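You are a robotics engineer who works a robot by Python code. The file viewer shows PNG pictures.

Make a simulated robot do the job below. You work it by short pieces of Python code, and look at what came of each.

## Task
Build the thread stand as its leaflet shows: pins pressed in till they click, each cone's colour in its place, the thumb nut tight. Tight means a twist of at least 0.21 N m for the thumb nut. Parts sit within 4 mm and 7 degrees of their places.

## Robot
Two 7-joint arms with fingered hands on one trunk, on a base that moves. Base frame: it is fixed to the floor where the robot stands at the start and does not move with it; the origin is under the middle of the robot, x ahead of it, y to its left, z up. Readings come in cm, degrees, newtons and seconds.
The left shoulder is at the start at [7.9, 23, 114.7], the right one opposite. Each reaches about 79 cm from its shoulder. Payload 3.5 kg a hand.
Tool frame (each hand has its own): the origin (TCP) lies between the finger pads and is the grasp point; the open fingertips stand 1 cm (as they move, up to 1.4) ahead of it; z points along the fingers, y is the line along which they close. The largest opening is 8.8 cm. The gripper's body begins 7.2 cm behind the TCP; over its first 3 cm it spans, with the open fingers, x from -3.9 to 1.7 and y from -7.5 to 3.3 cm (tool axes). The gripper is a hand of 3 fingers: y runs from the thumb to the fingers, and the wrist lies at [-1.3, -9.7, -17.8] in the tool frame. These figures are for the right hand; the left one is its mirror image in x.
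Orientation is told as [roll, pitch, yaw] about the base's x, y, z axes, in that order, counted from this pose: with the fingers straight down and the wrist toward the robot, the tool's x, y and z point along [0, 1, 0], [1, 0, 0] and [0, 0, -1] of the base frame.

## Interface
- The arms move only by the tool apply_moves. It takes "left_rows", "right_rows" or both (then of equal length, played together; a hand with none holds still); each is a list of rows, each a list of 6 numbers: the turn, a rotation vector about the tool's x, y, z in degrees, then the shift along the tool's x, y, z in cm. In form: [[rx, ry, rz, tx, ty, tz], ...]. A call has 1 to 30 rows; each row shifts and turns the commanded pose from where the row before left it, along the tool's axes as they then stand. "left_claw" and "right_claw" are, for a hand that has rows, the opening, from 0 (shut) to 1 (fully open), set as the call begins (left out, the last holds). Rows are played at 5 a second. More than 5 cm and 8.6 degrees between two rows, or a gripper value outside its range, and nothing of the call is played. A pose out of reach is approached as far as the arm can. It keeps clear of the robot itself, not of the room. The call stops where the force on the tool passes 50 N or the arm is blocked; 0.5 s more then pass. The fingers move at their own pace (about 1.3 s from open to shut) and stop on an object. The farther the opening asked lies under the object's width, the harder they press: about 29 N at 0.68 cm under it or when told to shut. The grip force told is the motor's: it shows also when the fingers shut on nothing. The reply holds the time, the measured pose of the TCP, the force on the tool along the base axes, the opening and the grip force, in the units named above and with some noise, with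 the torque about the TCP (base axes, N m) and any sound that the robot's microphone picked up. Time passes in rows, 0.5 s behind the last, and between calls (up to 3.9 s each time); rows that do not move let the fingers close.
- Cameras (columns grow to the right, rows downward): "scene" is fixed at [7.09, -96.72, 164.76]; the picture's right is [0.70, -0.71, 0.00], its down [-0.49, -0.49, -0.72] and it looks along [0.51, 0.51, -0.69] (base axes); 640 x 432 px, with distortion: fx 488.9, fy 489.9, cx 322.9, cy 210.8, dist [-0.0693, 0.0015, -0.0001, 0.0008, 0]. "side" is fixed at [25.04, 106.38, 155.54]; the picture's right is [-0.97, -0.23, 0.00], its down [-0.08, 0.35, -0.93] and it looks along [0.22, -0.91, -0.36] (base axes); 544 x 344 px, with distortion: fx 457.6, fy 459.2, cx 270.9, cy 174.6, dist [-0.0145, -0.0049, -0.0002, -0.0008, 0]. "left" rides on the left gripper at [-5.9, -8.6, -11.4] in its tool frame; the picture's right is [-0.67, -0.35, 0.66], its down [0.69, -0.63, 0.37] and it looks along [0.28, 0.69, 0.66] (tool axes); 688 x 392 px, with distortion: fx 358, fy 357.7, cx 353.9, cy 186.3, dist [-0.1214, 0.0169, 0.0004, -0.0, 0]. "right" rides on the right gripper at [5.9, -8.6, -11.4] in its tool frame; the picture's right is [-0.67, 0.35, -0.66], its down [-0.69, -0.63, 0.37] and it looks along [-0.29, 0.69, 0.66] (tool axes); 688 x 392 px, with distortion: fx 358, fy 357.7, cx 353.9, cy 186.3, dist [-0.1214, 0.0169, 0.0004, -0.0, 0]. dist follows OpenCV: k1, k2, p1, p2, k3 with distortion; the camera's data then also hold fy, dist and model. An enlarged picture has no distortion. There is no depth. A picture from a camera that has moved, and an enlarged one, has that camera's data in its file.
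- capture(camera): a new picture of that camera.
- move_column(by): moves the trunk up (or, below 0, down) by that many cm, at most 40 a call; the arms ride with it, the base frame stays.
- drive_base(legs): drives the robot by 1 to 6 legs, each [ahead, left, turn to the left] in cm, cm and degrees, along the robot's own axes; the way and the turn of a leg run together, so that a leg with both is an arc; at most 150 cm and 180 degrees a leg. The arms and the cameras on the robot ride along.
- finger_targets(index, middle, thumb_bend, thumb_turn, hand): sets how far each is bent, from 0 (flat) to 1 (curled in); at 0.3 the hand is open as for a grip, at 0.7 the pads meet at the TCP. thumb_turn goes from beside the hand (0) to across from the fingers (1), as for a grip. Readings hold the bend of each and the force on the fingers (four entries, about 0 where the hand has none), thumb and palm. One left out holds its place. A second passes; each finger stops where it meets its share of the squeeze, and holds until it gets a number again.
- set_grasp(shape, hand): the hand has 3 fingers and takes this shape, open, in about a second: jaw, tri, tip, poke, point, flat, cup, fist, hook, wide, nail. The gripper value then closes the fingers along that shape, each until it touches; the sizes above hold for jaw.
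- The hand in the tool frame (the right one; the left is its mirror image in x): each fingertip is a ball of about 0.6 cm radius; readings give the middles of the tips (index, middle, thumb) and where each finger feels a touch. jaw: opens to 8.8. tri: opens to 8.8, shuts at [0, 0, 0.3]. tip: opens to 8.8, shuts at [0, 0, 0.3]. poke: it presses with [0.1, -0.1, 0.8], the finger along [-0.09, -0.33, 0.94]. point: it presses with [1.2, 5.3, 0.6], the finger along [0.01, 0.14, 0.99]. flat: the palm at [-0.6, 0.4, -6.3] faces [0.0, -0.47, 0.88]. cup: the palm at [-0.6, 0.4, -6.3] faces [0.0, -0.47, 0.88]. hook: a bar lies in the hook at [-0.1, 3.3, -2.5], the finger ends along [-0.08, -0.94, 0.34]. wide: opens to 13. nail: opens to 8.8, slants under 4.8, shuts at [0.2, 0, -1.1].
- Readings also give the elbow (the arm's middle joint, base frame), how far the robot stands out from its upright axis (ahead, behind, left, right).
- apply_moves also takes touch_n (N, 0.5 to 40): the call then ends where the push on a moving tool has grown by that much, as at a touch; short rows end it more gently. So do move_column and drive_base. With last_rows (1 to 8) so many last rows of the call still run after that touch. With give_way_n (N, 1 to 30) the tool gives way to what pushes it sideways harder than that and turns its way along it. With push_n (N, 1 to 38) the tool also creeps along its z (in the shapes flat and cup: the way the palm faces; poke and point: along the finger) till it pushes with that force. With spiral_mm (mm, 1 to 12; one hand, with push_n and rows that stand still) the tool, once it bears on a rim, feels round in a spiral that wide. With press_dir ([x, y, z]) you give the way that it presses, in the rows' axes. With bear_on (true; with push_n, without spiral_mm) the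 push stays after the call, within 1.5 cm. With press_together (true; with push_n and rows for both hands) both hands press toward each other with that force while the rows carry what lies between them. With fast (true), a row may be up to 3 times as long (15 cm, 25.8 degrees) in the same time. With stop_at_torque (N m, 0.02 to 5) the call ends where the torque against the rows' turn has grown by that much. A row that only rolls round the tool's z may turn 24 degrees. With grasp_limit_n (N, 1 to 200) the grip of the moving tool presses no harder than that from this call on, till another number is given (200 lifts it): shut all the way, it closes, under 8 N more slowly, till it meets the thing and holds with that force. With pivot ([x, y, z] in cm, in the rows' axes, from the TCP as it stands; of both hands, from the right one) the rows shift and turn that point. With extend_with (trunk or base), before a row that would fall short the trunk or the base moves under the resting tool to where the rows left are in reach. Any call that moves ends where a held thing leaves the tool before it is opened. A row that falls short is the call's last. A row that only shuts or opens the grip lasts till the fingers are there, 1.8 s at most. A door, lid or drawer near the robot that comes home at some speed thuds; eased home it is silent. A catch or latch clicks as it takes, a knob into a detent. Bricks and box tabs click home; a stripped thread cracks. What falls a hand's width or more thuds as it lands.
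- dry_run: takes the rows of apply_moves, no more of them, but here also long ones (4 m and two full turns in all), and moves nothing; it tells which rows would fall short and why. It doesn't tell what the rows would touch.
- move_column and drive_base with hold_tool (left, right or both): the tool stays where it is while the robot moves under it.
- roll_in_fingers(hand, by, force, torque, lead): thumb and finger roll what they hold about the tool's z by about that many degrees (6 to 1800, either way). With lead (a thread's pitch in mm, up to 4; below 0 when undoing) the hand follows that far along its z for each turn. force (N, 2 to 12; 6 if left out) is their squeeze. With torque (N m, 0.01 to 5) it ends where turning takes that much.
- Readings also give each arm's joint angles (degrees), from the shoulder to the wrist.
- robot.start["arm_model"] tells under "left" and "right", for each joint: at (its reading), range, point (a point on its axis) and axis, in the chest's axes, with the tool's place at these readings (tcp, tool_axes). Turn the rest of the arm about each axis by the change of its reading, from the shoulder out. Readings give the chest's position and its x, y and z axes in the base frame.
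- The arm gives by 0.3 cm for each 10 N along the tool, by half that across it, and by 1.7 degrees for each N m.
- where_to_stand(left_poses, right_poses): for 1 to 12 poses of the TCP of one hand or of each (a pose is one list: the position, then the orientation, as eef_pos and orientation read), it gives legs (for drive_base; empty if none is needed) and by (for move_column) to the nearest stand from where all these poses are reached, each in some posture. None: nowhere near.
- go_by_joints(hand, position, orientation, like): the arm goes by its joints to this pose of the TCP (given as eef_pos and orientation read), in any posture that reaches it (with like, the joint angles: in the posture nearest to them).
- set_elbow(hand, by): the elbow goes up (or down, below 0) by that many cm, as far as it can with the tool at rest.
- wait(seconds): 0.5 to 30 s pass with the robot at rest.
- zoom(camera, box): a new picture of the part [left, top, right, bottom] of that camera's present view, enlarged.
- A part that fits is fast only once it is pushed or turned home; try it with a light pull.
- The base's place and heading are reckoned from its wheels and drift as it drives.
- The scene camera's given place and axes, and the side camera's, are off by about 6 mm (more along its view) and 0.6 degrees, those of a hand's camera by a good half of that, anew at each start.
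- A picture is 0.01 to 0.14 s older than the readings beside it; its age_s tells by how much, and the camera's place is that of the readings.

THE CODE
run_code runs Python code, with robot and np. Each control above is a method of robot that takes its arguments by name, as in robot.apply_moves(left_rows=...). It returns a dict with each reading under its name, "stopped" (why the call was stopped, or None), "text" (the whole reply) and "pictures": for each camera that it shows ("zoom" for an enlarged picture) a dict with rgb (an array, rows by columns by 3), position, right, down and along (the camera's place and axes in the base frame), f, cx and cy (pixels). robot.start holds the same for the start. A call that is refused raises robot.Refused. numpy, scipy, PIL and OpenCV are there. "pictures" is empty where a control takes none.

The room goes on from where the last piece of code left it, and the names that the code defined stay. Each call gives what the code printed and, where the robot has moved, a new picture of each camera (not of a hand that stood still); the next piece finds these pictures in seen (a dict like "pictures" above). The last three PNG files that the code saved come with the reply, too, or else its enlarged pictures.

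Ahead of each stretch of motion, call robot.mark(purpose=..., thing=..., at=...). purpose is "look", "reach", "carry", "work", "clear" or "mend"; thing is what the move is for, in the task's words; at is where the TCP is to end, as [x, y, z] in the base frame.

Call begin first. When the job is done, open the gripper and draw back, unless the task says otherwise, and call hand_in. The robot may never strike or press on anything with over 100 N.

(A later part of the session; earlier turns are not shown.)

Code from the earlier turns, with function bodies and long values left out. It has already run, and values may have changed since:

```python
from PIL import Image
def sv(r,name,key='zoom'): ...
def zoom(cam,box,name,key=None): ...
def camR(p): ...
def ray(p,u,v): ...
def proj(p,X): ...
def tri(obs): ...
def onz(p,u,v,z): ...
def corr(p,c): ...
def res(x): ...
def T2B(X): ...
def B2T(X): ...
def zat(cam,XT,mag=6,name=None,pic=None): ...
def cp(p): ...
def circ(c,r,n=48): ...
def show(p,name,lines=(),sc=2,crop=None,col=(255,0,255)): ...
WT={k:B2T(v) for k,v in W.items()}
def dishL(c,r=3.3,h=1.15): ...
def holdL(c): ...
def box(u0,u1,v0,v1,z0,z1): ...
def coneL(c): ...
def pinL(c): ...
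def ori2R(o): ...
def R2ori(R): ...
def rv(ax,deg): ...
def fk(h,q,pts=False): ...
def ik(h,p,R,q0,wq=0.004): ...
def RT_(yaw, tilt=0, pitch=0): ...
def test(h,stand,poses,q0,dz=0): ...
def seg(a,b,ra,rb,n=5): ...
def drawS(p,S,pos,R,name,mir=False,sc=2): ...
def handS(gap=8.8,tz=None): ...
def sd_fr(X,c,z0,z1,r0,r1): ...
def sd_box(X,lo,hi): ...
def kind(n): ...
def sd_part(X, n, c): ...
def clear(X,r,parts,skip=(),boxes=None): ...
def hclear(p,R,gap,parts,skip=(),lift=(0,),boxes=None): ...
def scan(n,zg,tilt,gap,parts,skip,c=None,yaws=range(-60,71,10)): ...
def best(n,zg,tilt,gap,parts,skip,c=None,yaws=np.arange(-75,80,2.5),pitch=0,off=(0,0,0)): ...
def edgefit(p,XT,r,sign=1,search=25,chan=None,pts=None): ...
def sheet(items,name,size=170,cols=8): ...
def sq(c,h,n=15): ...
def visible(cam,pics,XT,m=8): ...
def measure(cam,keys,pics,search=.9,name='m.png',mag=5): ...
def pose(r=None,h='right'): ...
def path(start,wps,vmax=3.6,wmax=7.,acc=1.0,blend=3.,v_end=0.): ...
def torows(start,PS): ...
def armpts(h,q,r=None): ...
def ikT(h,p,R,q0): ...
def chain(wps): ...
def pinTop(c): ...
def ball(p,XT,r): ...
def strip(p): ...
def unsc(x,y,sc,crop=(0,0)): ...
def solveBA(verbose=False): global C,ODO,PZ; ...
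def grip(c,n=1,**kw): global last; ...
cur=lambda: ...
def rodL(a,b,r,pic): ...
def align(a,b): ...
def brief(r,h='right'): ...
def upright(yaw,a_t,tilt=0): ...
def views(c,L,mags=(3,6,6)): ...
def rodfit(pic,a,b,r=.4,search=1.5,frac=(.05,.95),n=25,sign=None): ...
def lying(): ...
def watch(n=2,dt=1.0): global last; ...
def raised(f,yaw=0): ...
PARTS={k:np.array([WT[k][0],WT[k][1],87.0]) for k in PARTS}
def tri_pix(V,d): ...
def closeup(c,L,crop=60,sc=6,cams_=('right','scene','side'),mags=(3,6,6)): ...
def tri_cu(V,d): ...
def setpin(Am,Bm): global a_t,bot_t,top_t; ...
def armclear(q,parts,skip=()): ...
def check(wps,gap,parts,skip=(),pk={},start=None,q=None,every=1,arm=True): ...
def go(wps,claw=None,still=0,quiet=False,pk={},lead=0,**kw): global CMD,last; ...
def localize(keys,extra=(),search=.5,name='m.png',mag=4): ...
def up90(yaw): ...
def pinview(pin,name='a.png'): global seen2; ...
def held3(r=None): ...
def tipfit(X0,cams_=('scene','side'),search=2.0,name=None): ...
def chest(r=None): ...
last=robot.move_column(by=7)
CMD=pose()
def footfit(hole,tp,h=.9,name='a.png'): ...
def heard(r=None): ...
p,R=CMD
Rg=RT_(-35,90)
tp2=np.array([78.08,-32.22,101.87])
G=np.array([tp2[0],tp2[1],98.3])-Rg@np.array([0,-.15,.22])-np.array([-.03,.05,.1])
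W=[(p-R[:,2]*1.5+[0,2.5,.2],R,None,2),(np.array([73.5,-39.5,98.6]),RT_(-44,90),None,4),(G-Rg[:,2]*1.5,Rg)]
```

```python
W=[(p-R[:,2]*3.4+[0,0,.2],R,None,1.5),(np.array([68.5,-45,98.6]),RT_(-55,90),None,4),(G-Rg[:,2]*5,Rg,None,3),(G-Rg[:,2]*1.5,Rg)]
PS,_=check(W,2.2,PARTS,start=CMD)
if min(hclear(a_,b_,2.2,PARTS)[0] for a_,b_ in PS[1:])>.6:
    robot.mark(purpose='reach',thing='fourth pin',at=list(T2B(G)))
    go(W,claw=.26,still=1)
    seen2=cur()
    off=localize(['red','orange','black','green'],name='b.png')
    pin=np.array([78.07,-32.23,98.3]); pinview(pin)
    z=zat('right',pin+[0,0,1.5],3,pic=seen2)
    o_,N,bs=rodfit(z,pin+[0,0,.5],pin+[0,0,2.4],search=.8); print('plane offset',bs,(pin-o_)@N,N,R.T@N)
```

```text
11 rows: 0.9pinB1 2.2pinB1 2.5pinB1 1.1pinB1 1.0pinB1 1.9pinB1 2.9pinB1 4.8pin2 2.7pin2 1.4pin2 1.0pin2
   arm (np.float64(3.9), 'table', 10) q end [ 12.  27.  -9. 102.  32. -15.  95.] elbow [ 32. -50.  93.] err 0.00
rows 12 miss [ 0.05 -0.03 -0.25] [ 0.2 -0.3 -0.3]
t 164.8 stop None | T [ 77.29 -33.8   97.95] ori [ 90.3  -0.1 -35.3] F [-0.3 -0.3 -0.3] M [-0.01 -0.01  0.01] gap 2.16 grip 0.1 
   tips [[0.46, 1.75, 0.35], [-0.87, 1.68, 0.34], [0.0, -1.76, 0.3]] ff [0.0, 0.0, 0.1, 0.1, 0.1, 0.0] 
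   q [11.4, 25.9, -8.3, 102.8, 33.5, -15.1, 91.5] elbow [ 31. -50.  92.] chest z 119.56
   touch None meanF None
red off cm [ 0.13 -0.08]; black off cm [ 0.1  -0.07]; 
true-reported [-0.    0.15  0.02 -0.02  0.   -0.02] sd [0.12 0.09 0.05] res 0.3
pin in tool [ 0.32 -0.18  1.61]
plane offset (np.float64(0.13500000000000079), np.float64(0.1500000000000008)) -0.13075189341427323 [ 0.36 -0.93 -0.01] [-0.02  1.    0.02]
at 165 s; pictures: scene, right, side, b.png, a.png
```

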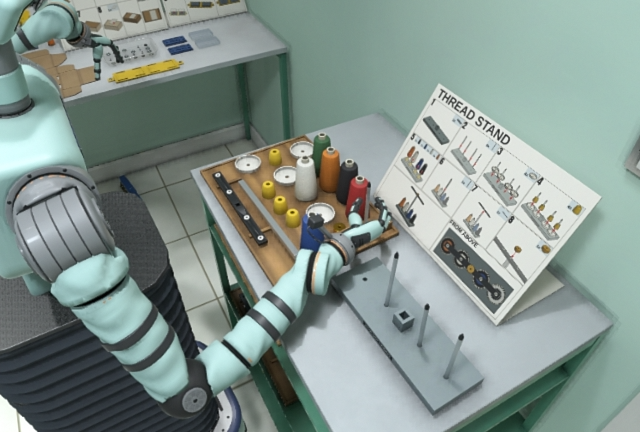

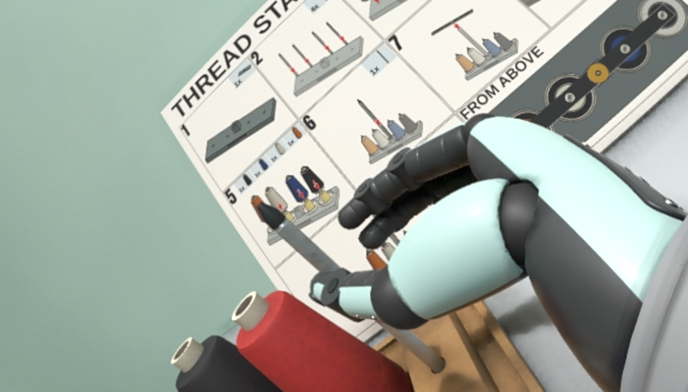

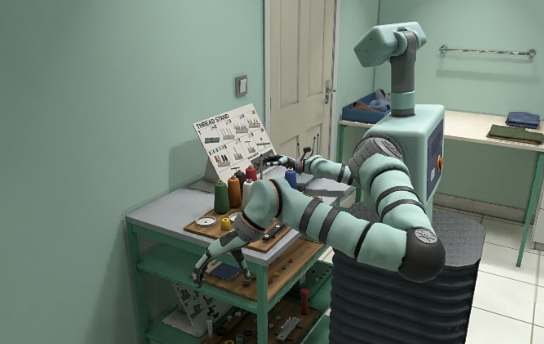

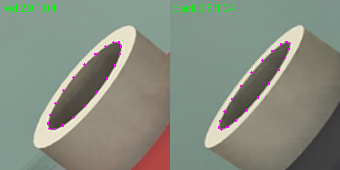

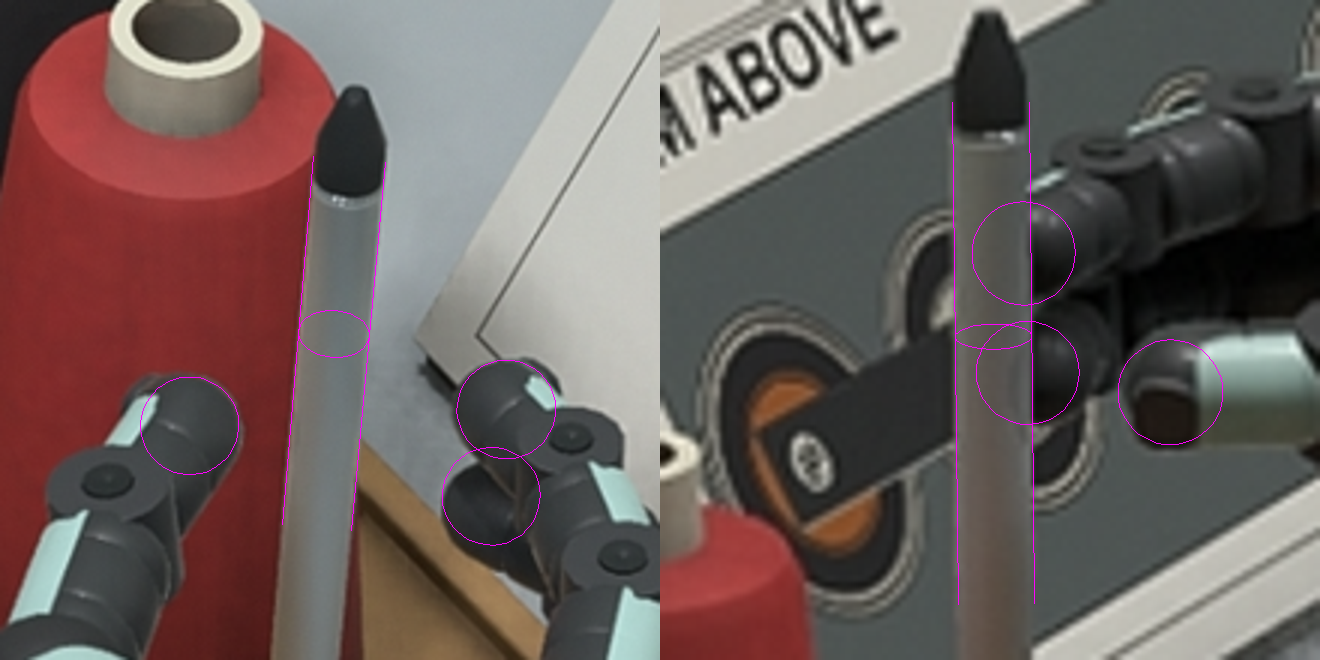

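```python
p,R=CMD
go([(p+R@np.array([.1,-.05,1.42]),R)],pk=dict(vmax=1.0),quiet=True)
grip(0,n=3,grasp_limit_n=4)
f=last['right_finger forces']
if f[0]>1.2 and f[1]>.7 and f[4]>3: grip(0,n=1,grasp_limit_n=7)
seen2=cur(); tp=tipfit(np.array([78.08,-32.2,101.9]),name='b.png')
```

```text
rows 2 miss [ 0.05  0.07 -0.09] [ 0.  -0.2 -0.2]
t 167.2 stop None | T [ 78.07 -32.51  98.16] ori [ 90.2  -0.2 -35.3] F [-0.3  0.1 -0.6] M [0.01 0.01 0.02] gap 0.13 grip 4.0 
   tips [[0.6, 0.74, 0.42], [-0.99, 0.73, 0.37], [-0.01, -1.02, 0.38]] ff [3.5, 1.3, 0.0, 0.0, 4.9, 0.0] 
   q [13.0, 23.5, -8.3, 101.8, 32.3, -16.5, 91.2] elbow [ 33. -48.  92.] chest z 119.56
   touch [[0.49, 0.3, 0.31], [-1.04, 0.25, 0.3], [-0.02, -0.48, 0.26]] meanF [ 0.1   0.01 -0.03]
t 167.7 stop None | T [ 78.08 -32.51  98.15] ori [ 90.2  -0.1 -35.3] F [-0.8  1.3  0.1] M [ 0.02 -0.01  0.01] gap 0.11 grip 7.6 
   tips [[0.6, 0.74, 0.42], [-0.94, 0.86, 0.25], [0.01, -0.88, 0.32]] ff [5.3, 2.4, 0.0, 0.0, 7.9, 0.0] 
   q [13.0, 23.5, -8.3, 101.8, 32.3, -16.5, 91.2] elbow [ 33. -48.  92.] chest z 119.56
   touch [[0.46, 0.33, 0.29], [-0.9, 0.33, 0.3], [0.03, -0.5, 0.21]] meanF [-0.06  0.2   0.27]
  tip [ 78.1  -32.27 101.86] [0. 0.]
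at 168 s; pictures: scene, right, side, b.png
```

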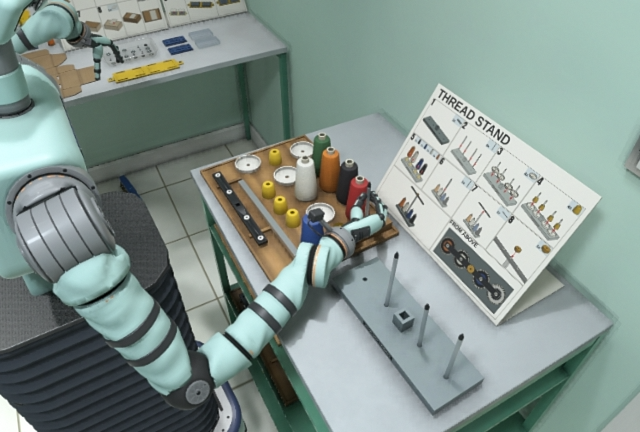

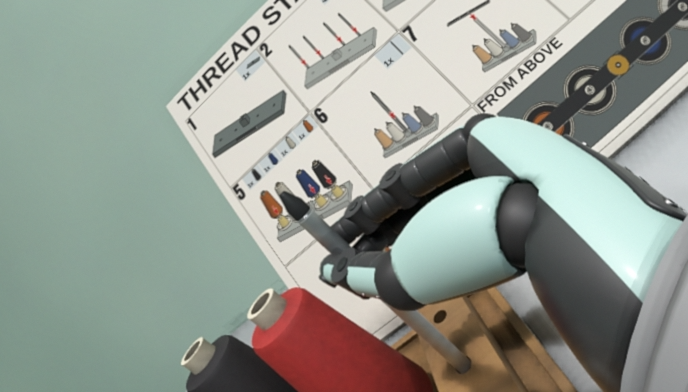

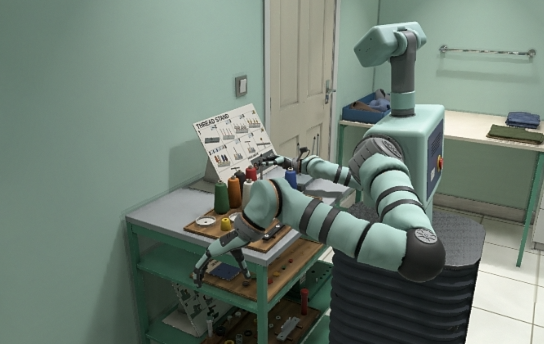

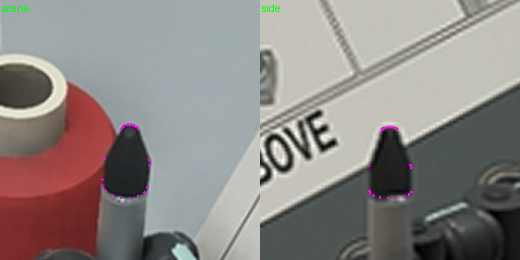

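```python
p,R=CMD
PARTS.pop('pin2',None)
Rp=RT_(-75,90); hole=WT['b0'].copy()
Pp_=np.array([hole[0],hole[1],100.5])-Rp@np.array([0,-.1,.28])-np.array([-.05,.2,.0])
W=[(p+[0,0,3.3],R,1.3,1.0),(np.array([74.5,-39,101.6]),RT_(-55,90),None,4),(Pp_,Rp)]
PS,_=check(W,.8,PARTS,start=CMD,pk=dict(vmax=2.6,wmax=5,acc=.6))
if min(hclear(a_,b_,.8,PARTS)[0] for a_,b_ in PS[1:])>1:
    robot.mark(purpose='carry',thing='fourth pin',at=list(T2B(Pp_-[0,0,1.8])))
    go(W,pk=dict(vmax=2.6,wmax=5,acc=.6),still=1)
    seen2=cur()
    p,R=pose(); tp=tipfit(np.array([hole[0],hole[1],104.2]),name='b.png')
    V=closeup(hole+[0,0,.5],lambda z:[circ(hole,.46),circ(hole+[0,0,tp[2]-14.85-88.4],.4)],crop=70)
```

```text
14 rows: 2.8blue 3.0blue 3.2blue 3.5blue 3.9blue 4.5blue 5.2blue 4.4pinB1 3.8pinB1 3.3pinB1 2.6pinB1 2.3pinB1 2.3pinB1 2.4pinB1
   arm (np.float64(3.7), 'table', 0) q end [ -1. -10.  10. 123. -18. -31. 113.] elbow [ 24. -33.  89.] err 0.00
rows 15 miss [0.01 0.11 0.11] [0.2 0.1 0. ]
t 171.0 stop None | T [ 70.04 -43.9  100.61] ori [ 90.    0.2 -75. ] F [ 0.1  0.4 -0.8] M [ 0.01  0.01 -0.01] gap 0.29 grip 7.4 
   tips [[0.45, 0.58, 0.41], [-0.89, 0.74, 0.31], [-0.02, -0.82, 0.23]] ff [4.4, 2.3, 0.1, 0.0, 6.6, 0.0] 
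   q [-1.1, -10.4, 10.2, 124.5, -16.1, -31.1, 110.7] elbow [ 24. -33.  89.] chest z 119.49
   touch [[0.49, 0.26, 0.13], [-0.91, 0.28, 0.06], [0.04, -0.36, 0.06]] meanF None
  tip [ 69.76 -44.01 104.27] [0.01 0.01]
at 171 s; pictures: scene, right, side, b.png, a.png
```

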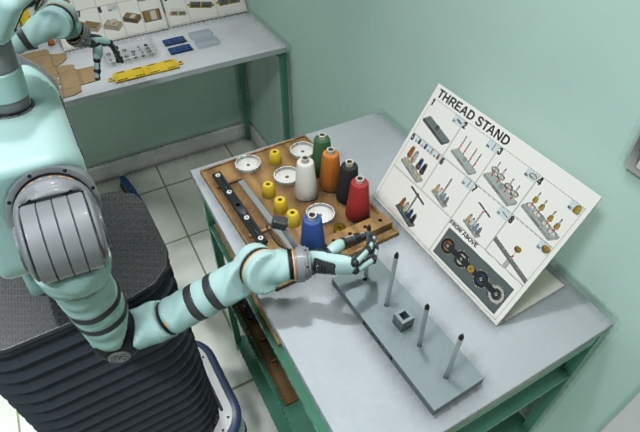

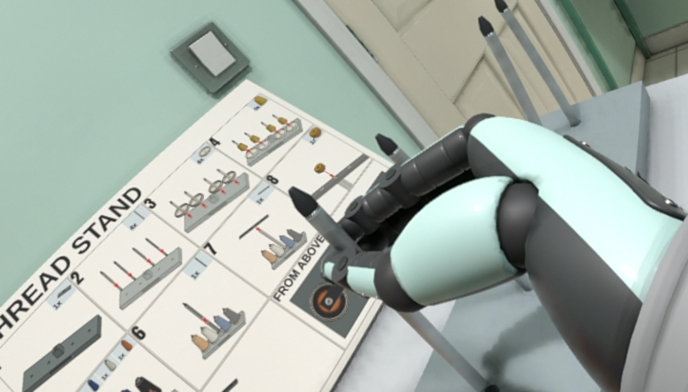

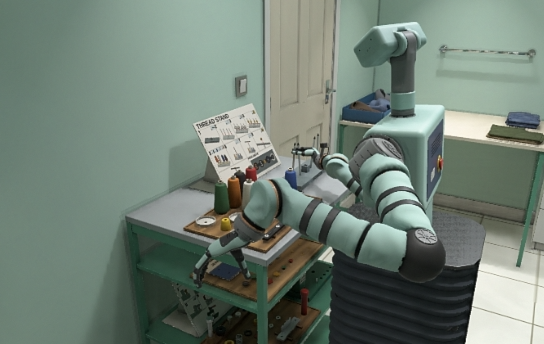

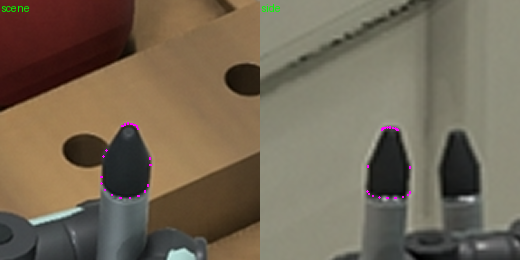

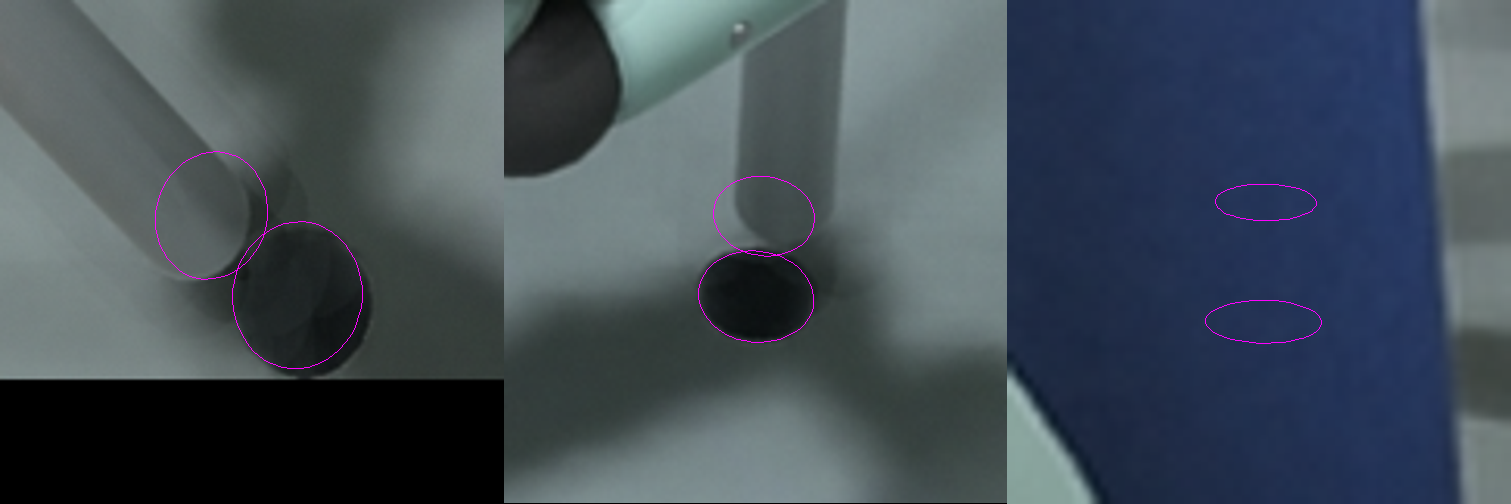

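```python
def footfit(hole,tp,h=.9,name='a.png',cams=(('right',2,6.),('side',6,6.))):
    A=[];b=[];ims=[]
    for cam,mag,top in cams:
        z=zat(cam,hole+[0,0,2.],mag,pic=seen2); q=cp(z); dep=(T2B(hole)-q['position'])@q['along']
        uv,d,s,sc_,E=edgefit(z,hole,.46,1,.35*z['f']/dep)
        hv=B2T(onz(q,*uv,hole[2]))
        f0=hole+[0,0,h]; a_=(tp-f0)/np.linalg.norm(tp-f0)
        o_,N,bs=rodfit(z,f0+a_*.3,f0+a_*top,search=.5)
        if cam=='side': hv=hole+(hv-hole)@N*N
        A.append(N[:2]); b.append((o_-(hv+[0,0,h]))@N)
        X=lambda t:(f0+a_*t)+N*((o_-(f0+a_*t))@N)
        print(cam,'hole seen off',(hv-hole).round(2),'N',N.round(2),'foot off',round(b[-1],3),'tip off plane',round((o_-tp)@N,2),np.round(bs,2))
        u,v=proj(q,T2B(hole+[0,0,1.5])).astype(int); k=int(z['f']/dep*2.2)
        ims.append(show(z,None,rodL(X(0),X(top),.4,z)+[circ(hv,.46)],sc=330/k,crop=(u-k,v-k,u+k,v+k)))
    S=Image.new('RGB',(1320,660)); S.paste(ims[0],(0,0)); S.paste(ims[1],(660,0)); S.save(name)
    d=np.linalg.solve(np.array(A),np.array(b)); print('foot - hole',d); return d
d=footfit(hole,tp,h=1.02,cams=(('right',2,6.),('scene',6,2.0)))
```

```text
right hole seen off [-0.06  0.03 -0.  ] N [-0.4  -0.91 -0.05] foot off -0.093 tip off plane 0.08 [-0.09 -0.03]
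scene hole seen off [ 0.01  0.01 -0.  ] N [ 0.79 -0.62  0.01] foot off 0.121 tip off plane 0.17 [0.12 0.12]
foot - hole [0.17 0.03]
at 171 s; pictures: a.png
```

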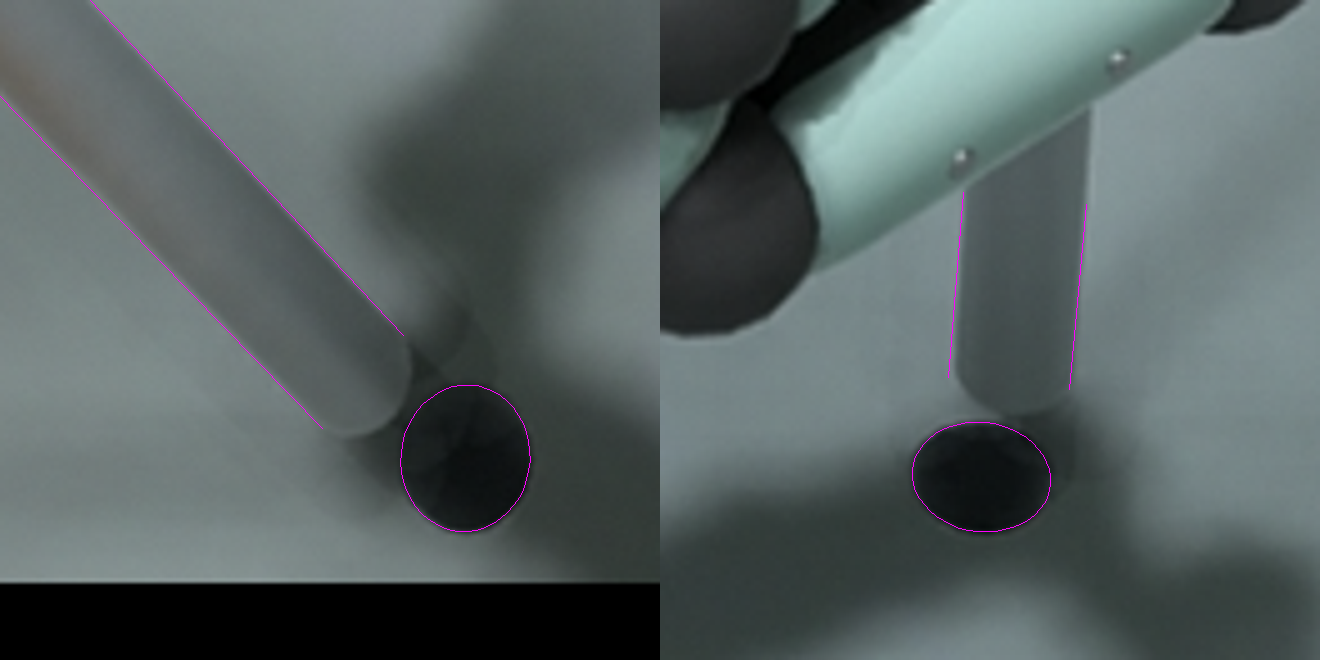

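```python
p,R=CMD; z0=pose()[0][2]
c=p+[-.16,.02,0]
go([(c+[0,0,-.65],R,.45,.2),(c+[0,0,-1.62],R,.2)],pk=dict(acc=.35),touch_n=2.5)
print('down',z0-pose()[0][2])
seen2=cur(); tp=tipfit(np.array([69.6,-44.0,102.8]))
V=closeup(hole+[0,0,.5],lambda z:[circ(hole,.46)],crop=70,cams_=('right','scene'),mags=(3,6))
```

```text
rows 7 miss [-0.15  0.05  0.34] [0.1 0.  0. ]
t 173.0 stop stopped in row 7 (right hand): the held thing left the tool; the commanded pose is now the measured one | T [ 69.73 -43.91  99.25] ori [ 90.    0.2 -75. ] F [-0.2  0.3 -0.7] M [-0.   -0.02  0.02] gap 0.2 grip 6.6 
   tips [[0.54, 0.35, 0.3], [-0.95, 0.37, 0.19], [-0.01, -0.36, 0.09]] ff [0.1, 0.1, 0.1, 0.1, 0.0, 0.2] 
   q [-3.6, -3.9, 5.4, 122.7, -26.9, -31.8, 127.2] elbow [ 23. -36.  89.] chest z 119.5
   >> stopped in row 7 (right hand): the held thing left the tool; the commanded pose is now the measured one
   touch None meanF None
down 1.3599999999999994
  tip [ 68.7  -43.86 104.78] [0.5 0.5]
at 173 s; pictures: scene, right, side, a.png
```

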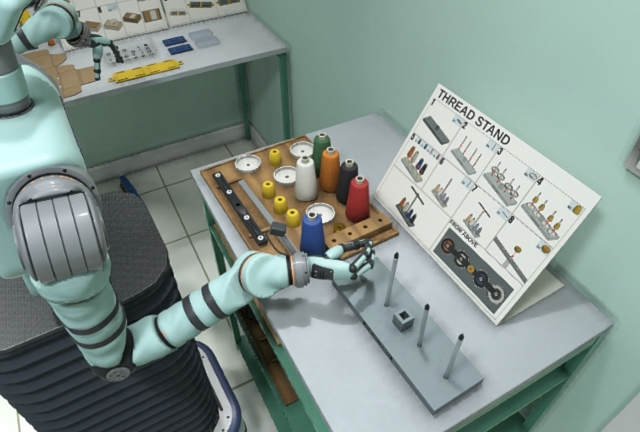

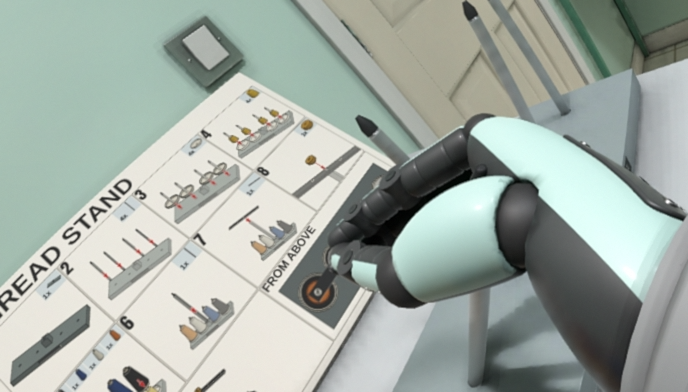

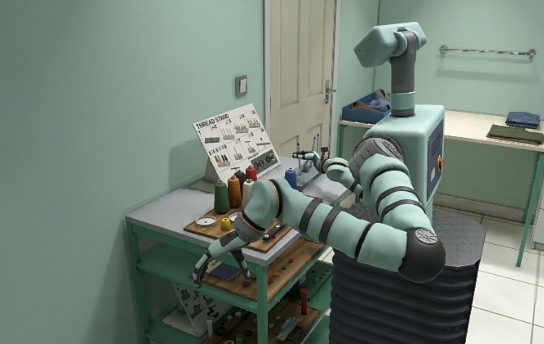

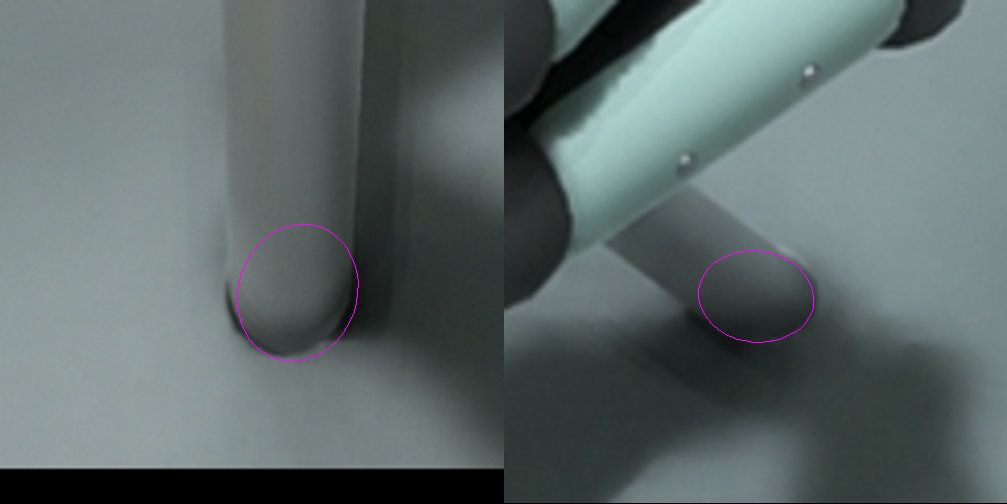

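```python
print(last['text'][:1500])
c=np.array([67,-44.8,96.])
ims=[]
for cam,m,nm in [('scene',6,'a.png'),('side',6,'b.png'),('right',1.5,'c.png')]:
    z=zat(cam,c if cam!='right' else np.array([68.5,-44.3,92.]),m,pic=seen2); show(z,nm,[circ(hole,.46)]); globals()['z_'+cam]=z
```

```text
clock: 173.0
left_eef_pos: [53.33, 30.54, 101.99]
left_orientation: [-0.6, -0.4, 24.9]
left_force: [0.0, 0.0, -0.4]
left_moment: [-0.01, 0.0, -0.01]
left_finger_gap: 8.78
left_finger_force: 0.0
left_shape: jaw
left_bend: [0.3, 0.3, 0.3, 0.97]
left_finger forces: [0.0, 0.0, 0.0, 0.0, 0.0, 0.0]
left_fingertips: [[-0.5, 4.94, 0.24], [0.88, 4.99, 0.29], [-0.01, -4.86, 0.12]]
left_joint angles: [-49.2, 59.3, 59.2, 129.3, 85.9, -87.6, 67.4]
left_elbow: [15.99, 32.56, 113.79]
right_eef_pos: [56.04, -60.41, 99.25]
right_orientation: [90.0, 0.2, -89.9]
right_force: [-0.1, 0.3, -0.7]
right_moment: [-0.01, -0.02, 0.02]
right_finger_gap: 0.2
right_finger_force: 6.6
right_shape: jaw
right_bend: [0.71, 0.71, 0.72, 1.0]
right_finger forces: [0.1, 0.1, 0.1, 0.1, 0.0, 0.2]
right_fingertips: [[0.54, 0.35, 0.3], [-0.95, 0.37, 0.19], [-0.01, -0.36, 0.09]]
right_joint angles: [-3.6, -3.9, 5.4, 122.7, -26.9, -31.8, 127.2]
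right_elbow: [12.85, -40.61, 89.04]
right joints allow a turn about the tool's z of: [40.0, -20.0]
trunk travel left (down, up): [-27.2, 18.3]
robot x, y, heading: [17.04, -18.21, -14.2]
stands out: [49.9, 26.0, 62.0, 36.1]
chest position: [16.44, -18.25, 119.5]
chest axes: [[0.9645, -0.248, -0.0908], [0.2489, 0.9685, -0.0013], [0.0883, -0.0214, 0.9959]]
stopped in row 7 (right hand): the held thing left the tool; the commanded pose is now the measured one
at 173 s; pictures: a.png, b.png, c.png
```

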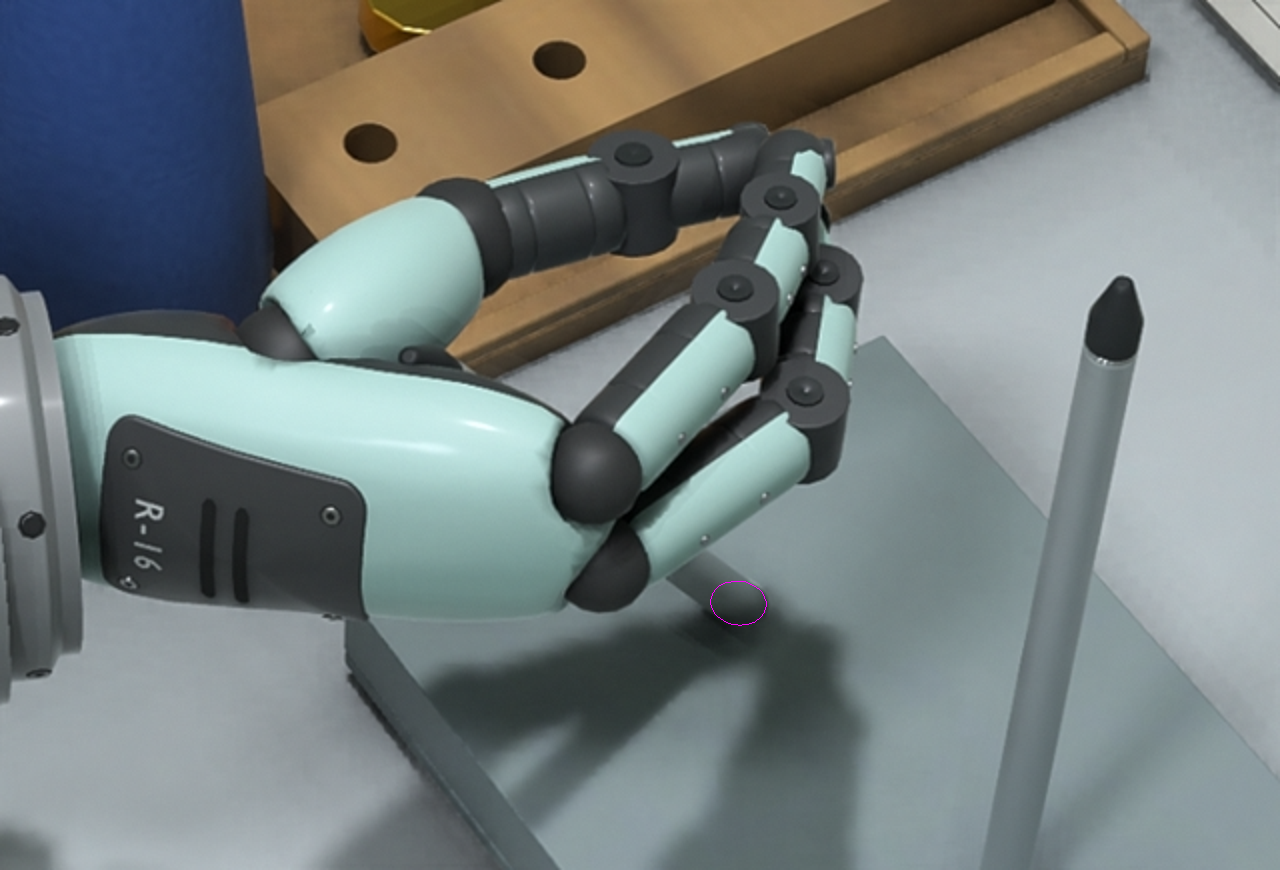

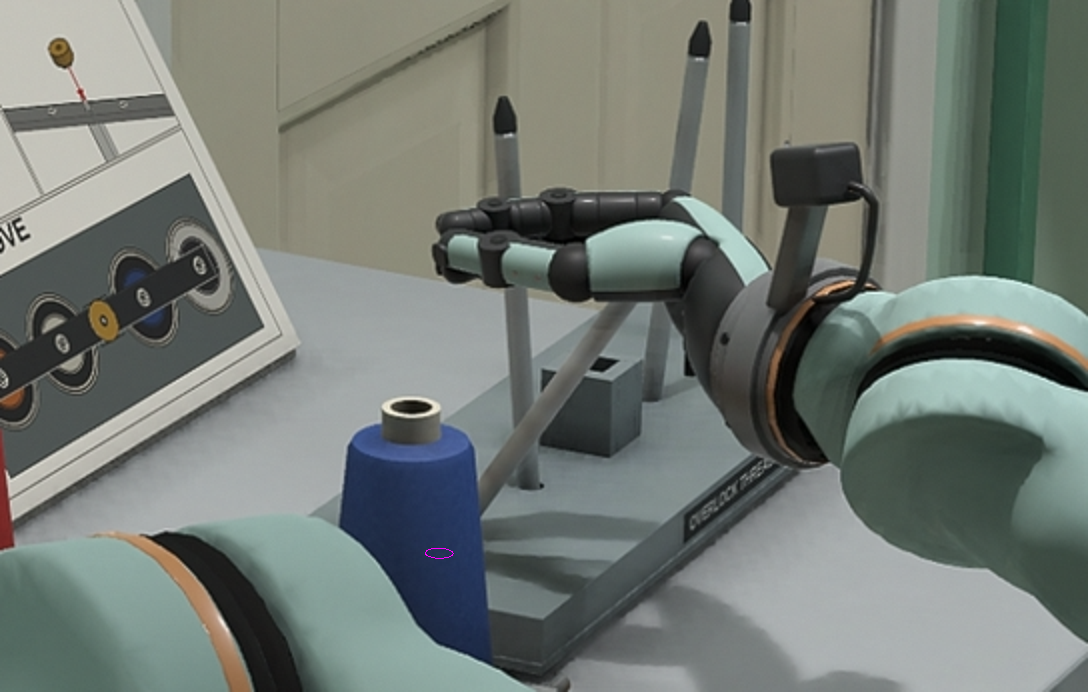

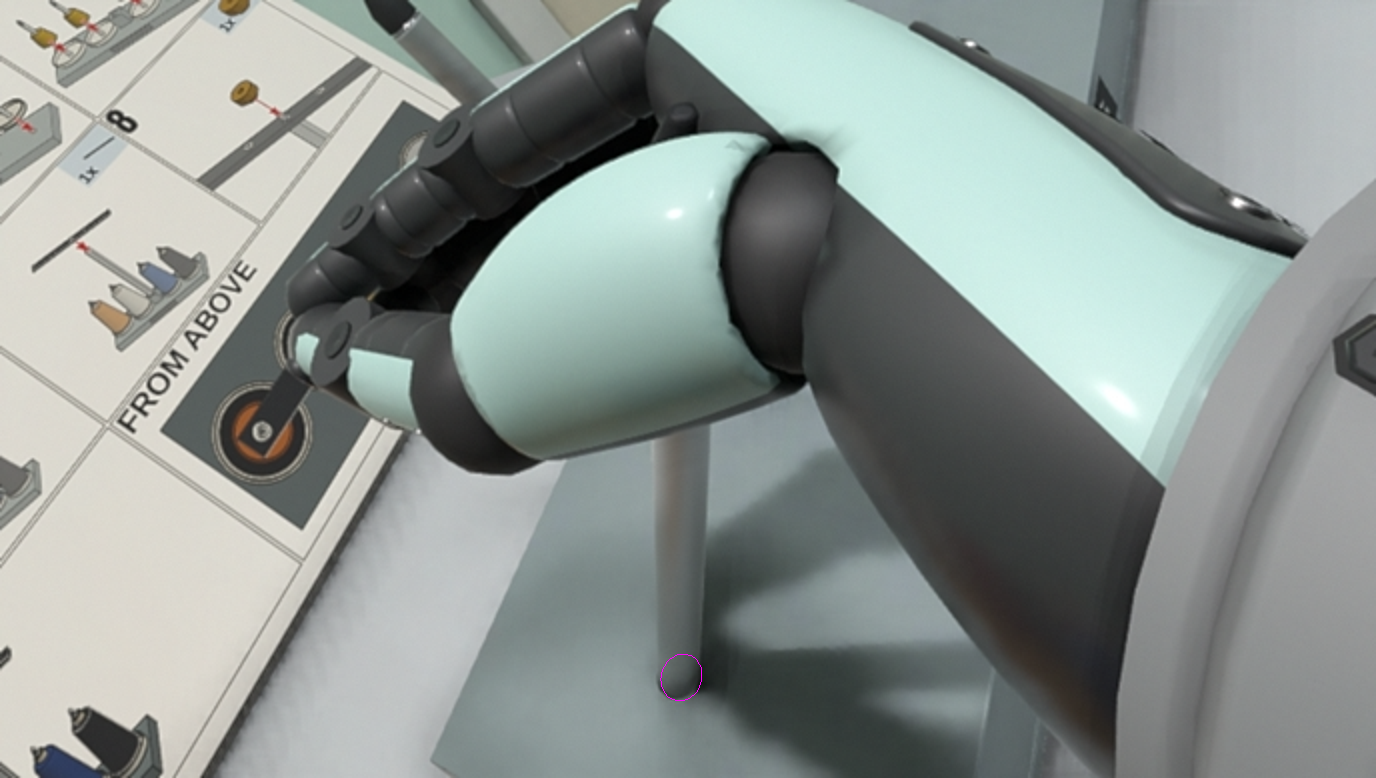

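```python
tp=tri_pix({'scene':z_scene,'right':z_right},{'scene':(408,356),'right':(683,110)})
f0=hole+[0,0,-.1]
print(np.linalg.norm(tp-f0)); a=(tp-f0)/np.linalg.norm(tp-f0); print(a,np.degrees(np.arccos(a[2])))
o_,N,bs=rodfit(z_side,f0+a*3,f0+a*9,search=.8); print(bs,(tp-o_)@N,(f0-o_)@N)
p,R=pose()
for t in (10,11,12,13,14,14.8): print(t,R.T@(f0+a*t-p-[0,.1,0]))
mv=f0+a*12.3; dxy=hole[:2]-mv[:2]; print(dxy,R.T@np.r_[dxy,0])
PARTS['pinB1']=np.array([71.1,-50.45,87.5])
check([(p+np.r_[dxy,0],R)],.3,PARTS,start=CMD)
```

```text
tri [ 62.52 -45.16 100.75] [0. 0.]
14.714695199537111
[-0.52 -0.1   0.85] 32.25329487824662
(np.float64(-0.0399999999999994), np.float64(-0.044999999999999395)) 0.05056417618631866 0.03694093920395551
10 [-2.49 -0.39 -4.8 ]
11 [-1.64 -0.43 -5.33]
12 [-0.8  -0.47 -5.86]
13 [ 0.05 -0.51 -6.39]
14 [ 0.89 -0.55 -6.93]
14.8 [ 1.57 -0.58 -7.35]
[6.44 1.27] [0.   0.45 6.55]
5 rows: 2.4pinB1 1.9pinB1 2.1pinB1 2.2pinB1 2.3pinB1
   arm (np.float64(3.9), 'table', 4) q end [  9.  -4.   7. 111. -32. -32. 131.] elbow [ 29. -35.  89.] err 0.00
at 173 s; pictures: none, as the robot has not moved
```

```python
p,R=CMD
tgt=p+R@np.array([0,.5,6.3])
robot.mark(purpose='mend',thing='fourth pin',at=list(T2B(tgt)))
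go([(tgt,R,.42)],pk=dict(acc=.08),still=1,touch_n=3)
seen2=cur()
tp=tipfit(np.array([69.6,-43.8,102.8]),name='b.png',search=2.5)
V=closeup(hole+[0,0,.5],lambda z:[circ(hole,.46)],crop=70,cams_=('right','scene'),mags=(3,6))
z=zat('side',np.array([70,-44,97.]),6,pic=seen2); show(z,'c.png',[circ(hole,.46)])
```

```text
rows 17 miss [ 0.12 -0.02 -0.19] [-0.  -0.   0.1]
t 176.6 stop None | T [ 76.06 -42.78  99.06] ori [ 90.    0.2 -74.9] F [-0.8 -0.3  0.4] M [ 0.03 -0.    0.  ] gap 0.2 grip 7.2 
   tips [[0.54, 0.35, 0.3], [-0.95, 0.37, 0.19], [-0.01, -0.36, 0.09]] ff [0.1, 0.0, 0.1, 0.0, 0.1, 0.0] 
   q [7.7, -2.1, 5.7, 111.3, -33.2, -33.7, 134.4] elbow [ 29. -36.  89.] chest z 119.72
   touch None meanF None
  tip [ 70.84 -45.59 102.82] [0.03 0.03]
at 177 s; pictures: scene, right, side, b.png, a.png, c.png
```

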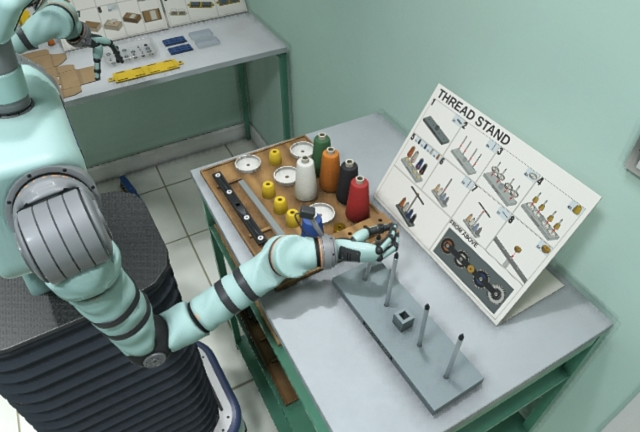

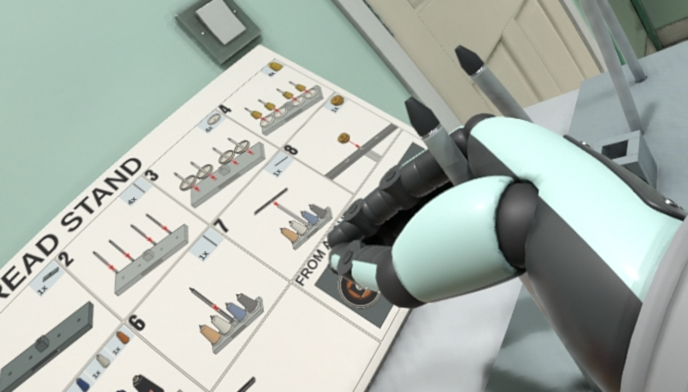

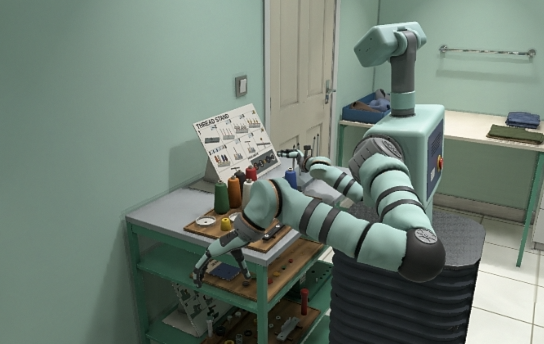

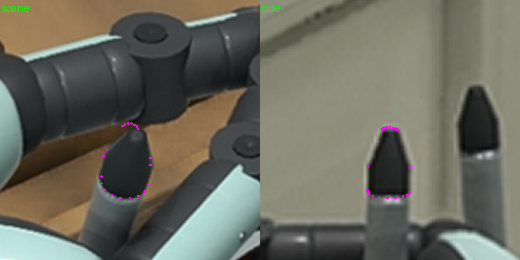

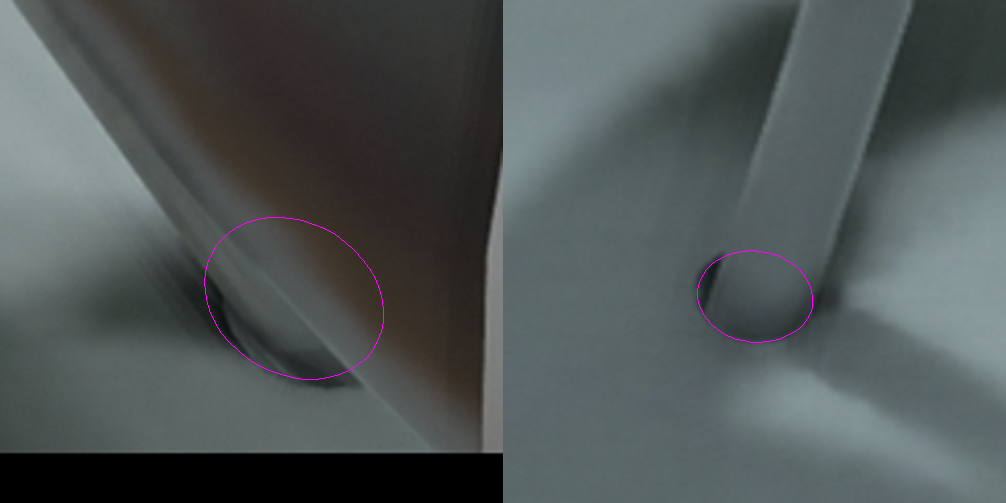

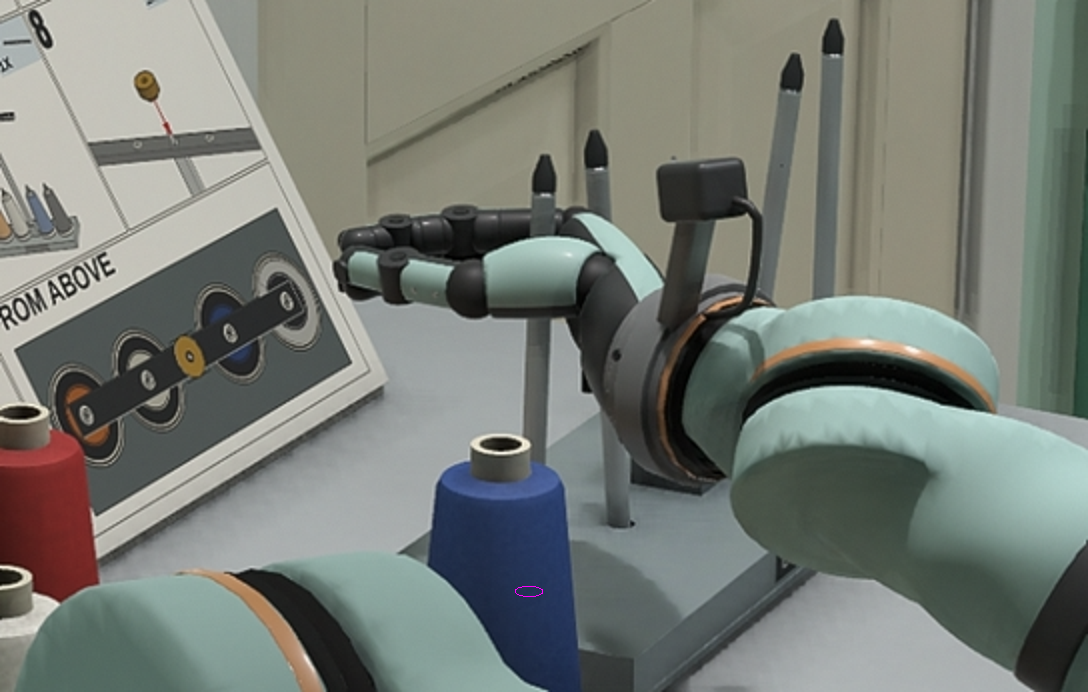

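```python
p,R=CMD
tgt=p+np.array([-.58,1.22,-.2])
robot.mark(purpose='mend',thing='fourth pin',at=list(T2B(tgt)))
go([(tgt,R,.3)],pk=dict(acc=.08),still=1,touch_n=3)
seen2=cur()
tp=tipfit(np.array([70.1,-44.0,102.8]),name='b.png',search=2.5)
z=zat('scene',np.array([71,-43,98.]),6,pic=seen2); show(z,'c.png',[circ(hole,.46)])
```

```text
rows 6 miss [ 0.06 -0.08  0.12] [-0.  0. -0.]
t 178.0 stop None | T [ 75.45 -41.63  99.12] ori [ 90.    0.2 -75. ] F [ 0.3  1.1 -0.8] M [0.   0.   0.03] gap 0.2 grip 7.2 
   tips [[0.54, 0.35, 0.3], [-0.95, 0.37, 0.19], [-0.01, -0.36, 0.09]] ff [0.1, 0.1, 0.1, 0.0, 0.1, 0.1] 
   q [6.4, -1.2, 2.3, 112.3, -36.8, -36.3, 139.7] elbow [ 28. -37.  89.] chest z 119.69
   touch None meanF None
  tip [ 70.17 -44.16 102.9 ] [0.02 0.02]
at 178 s; pictures: scene, right, side, b.png, c.png
```

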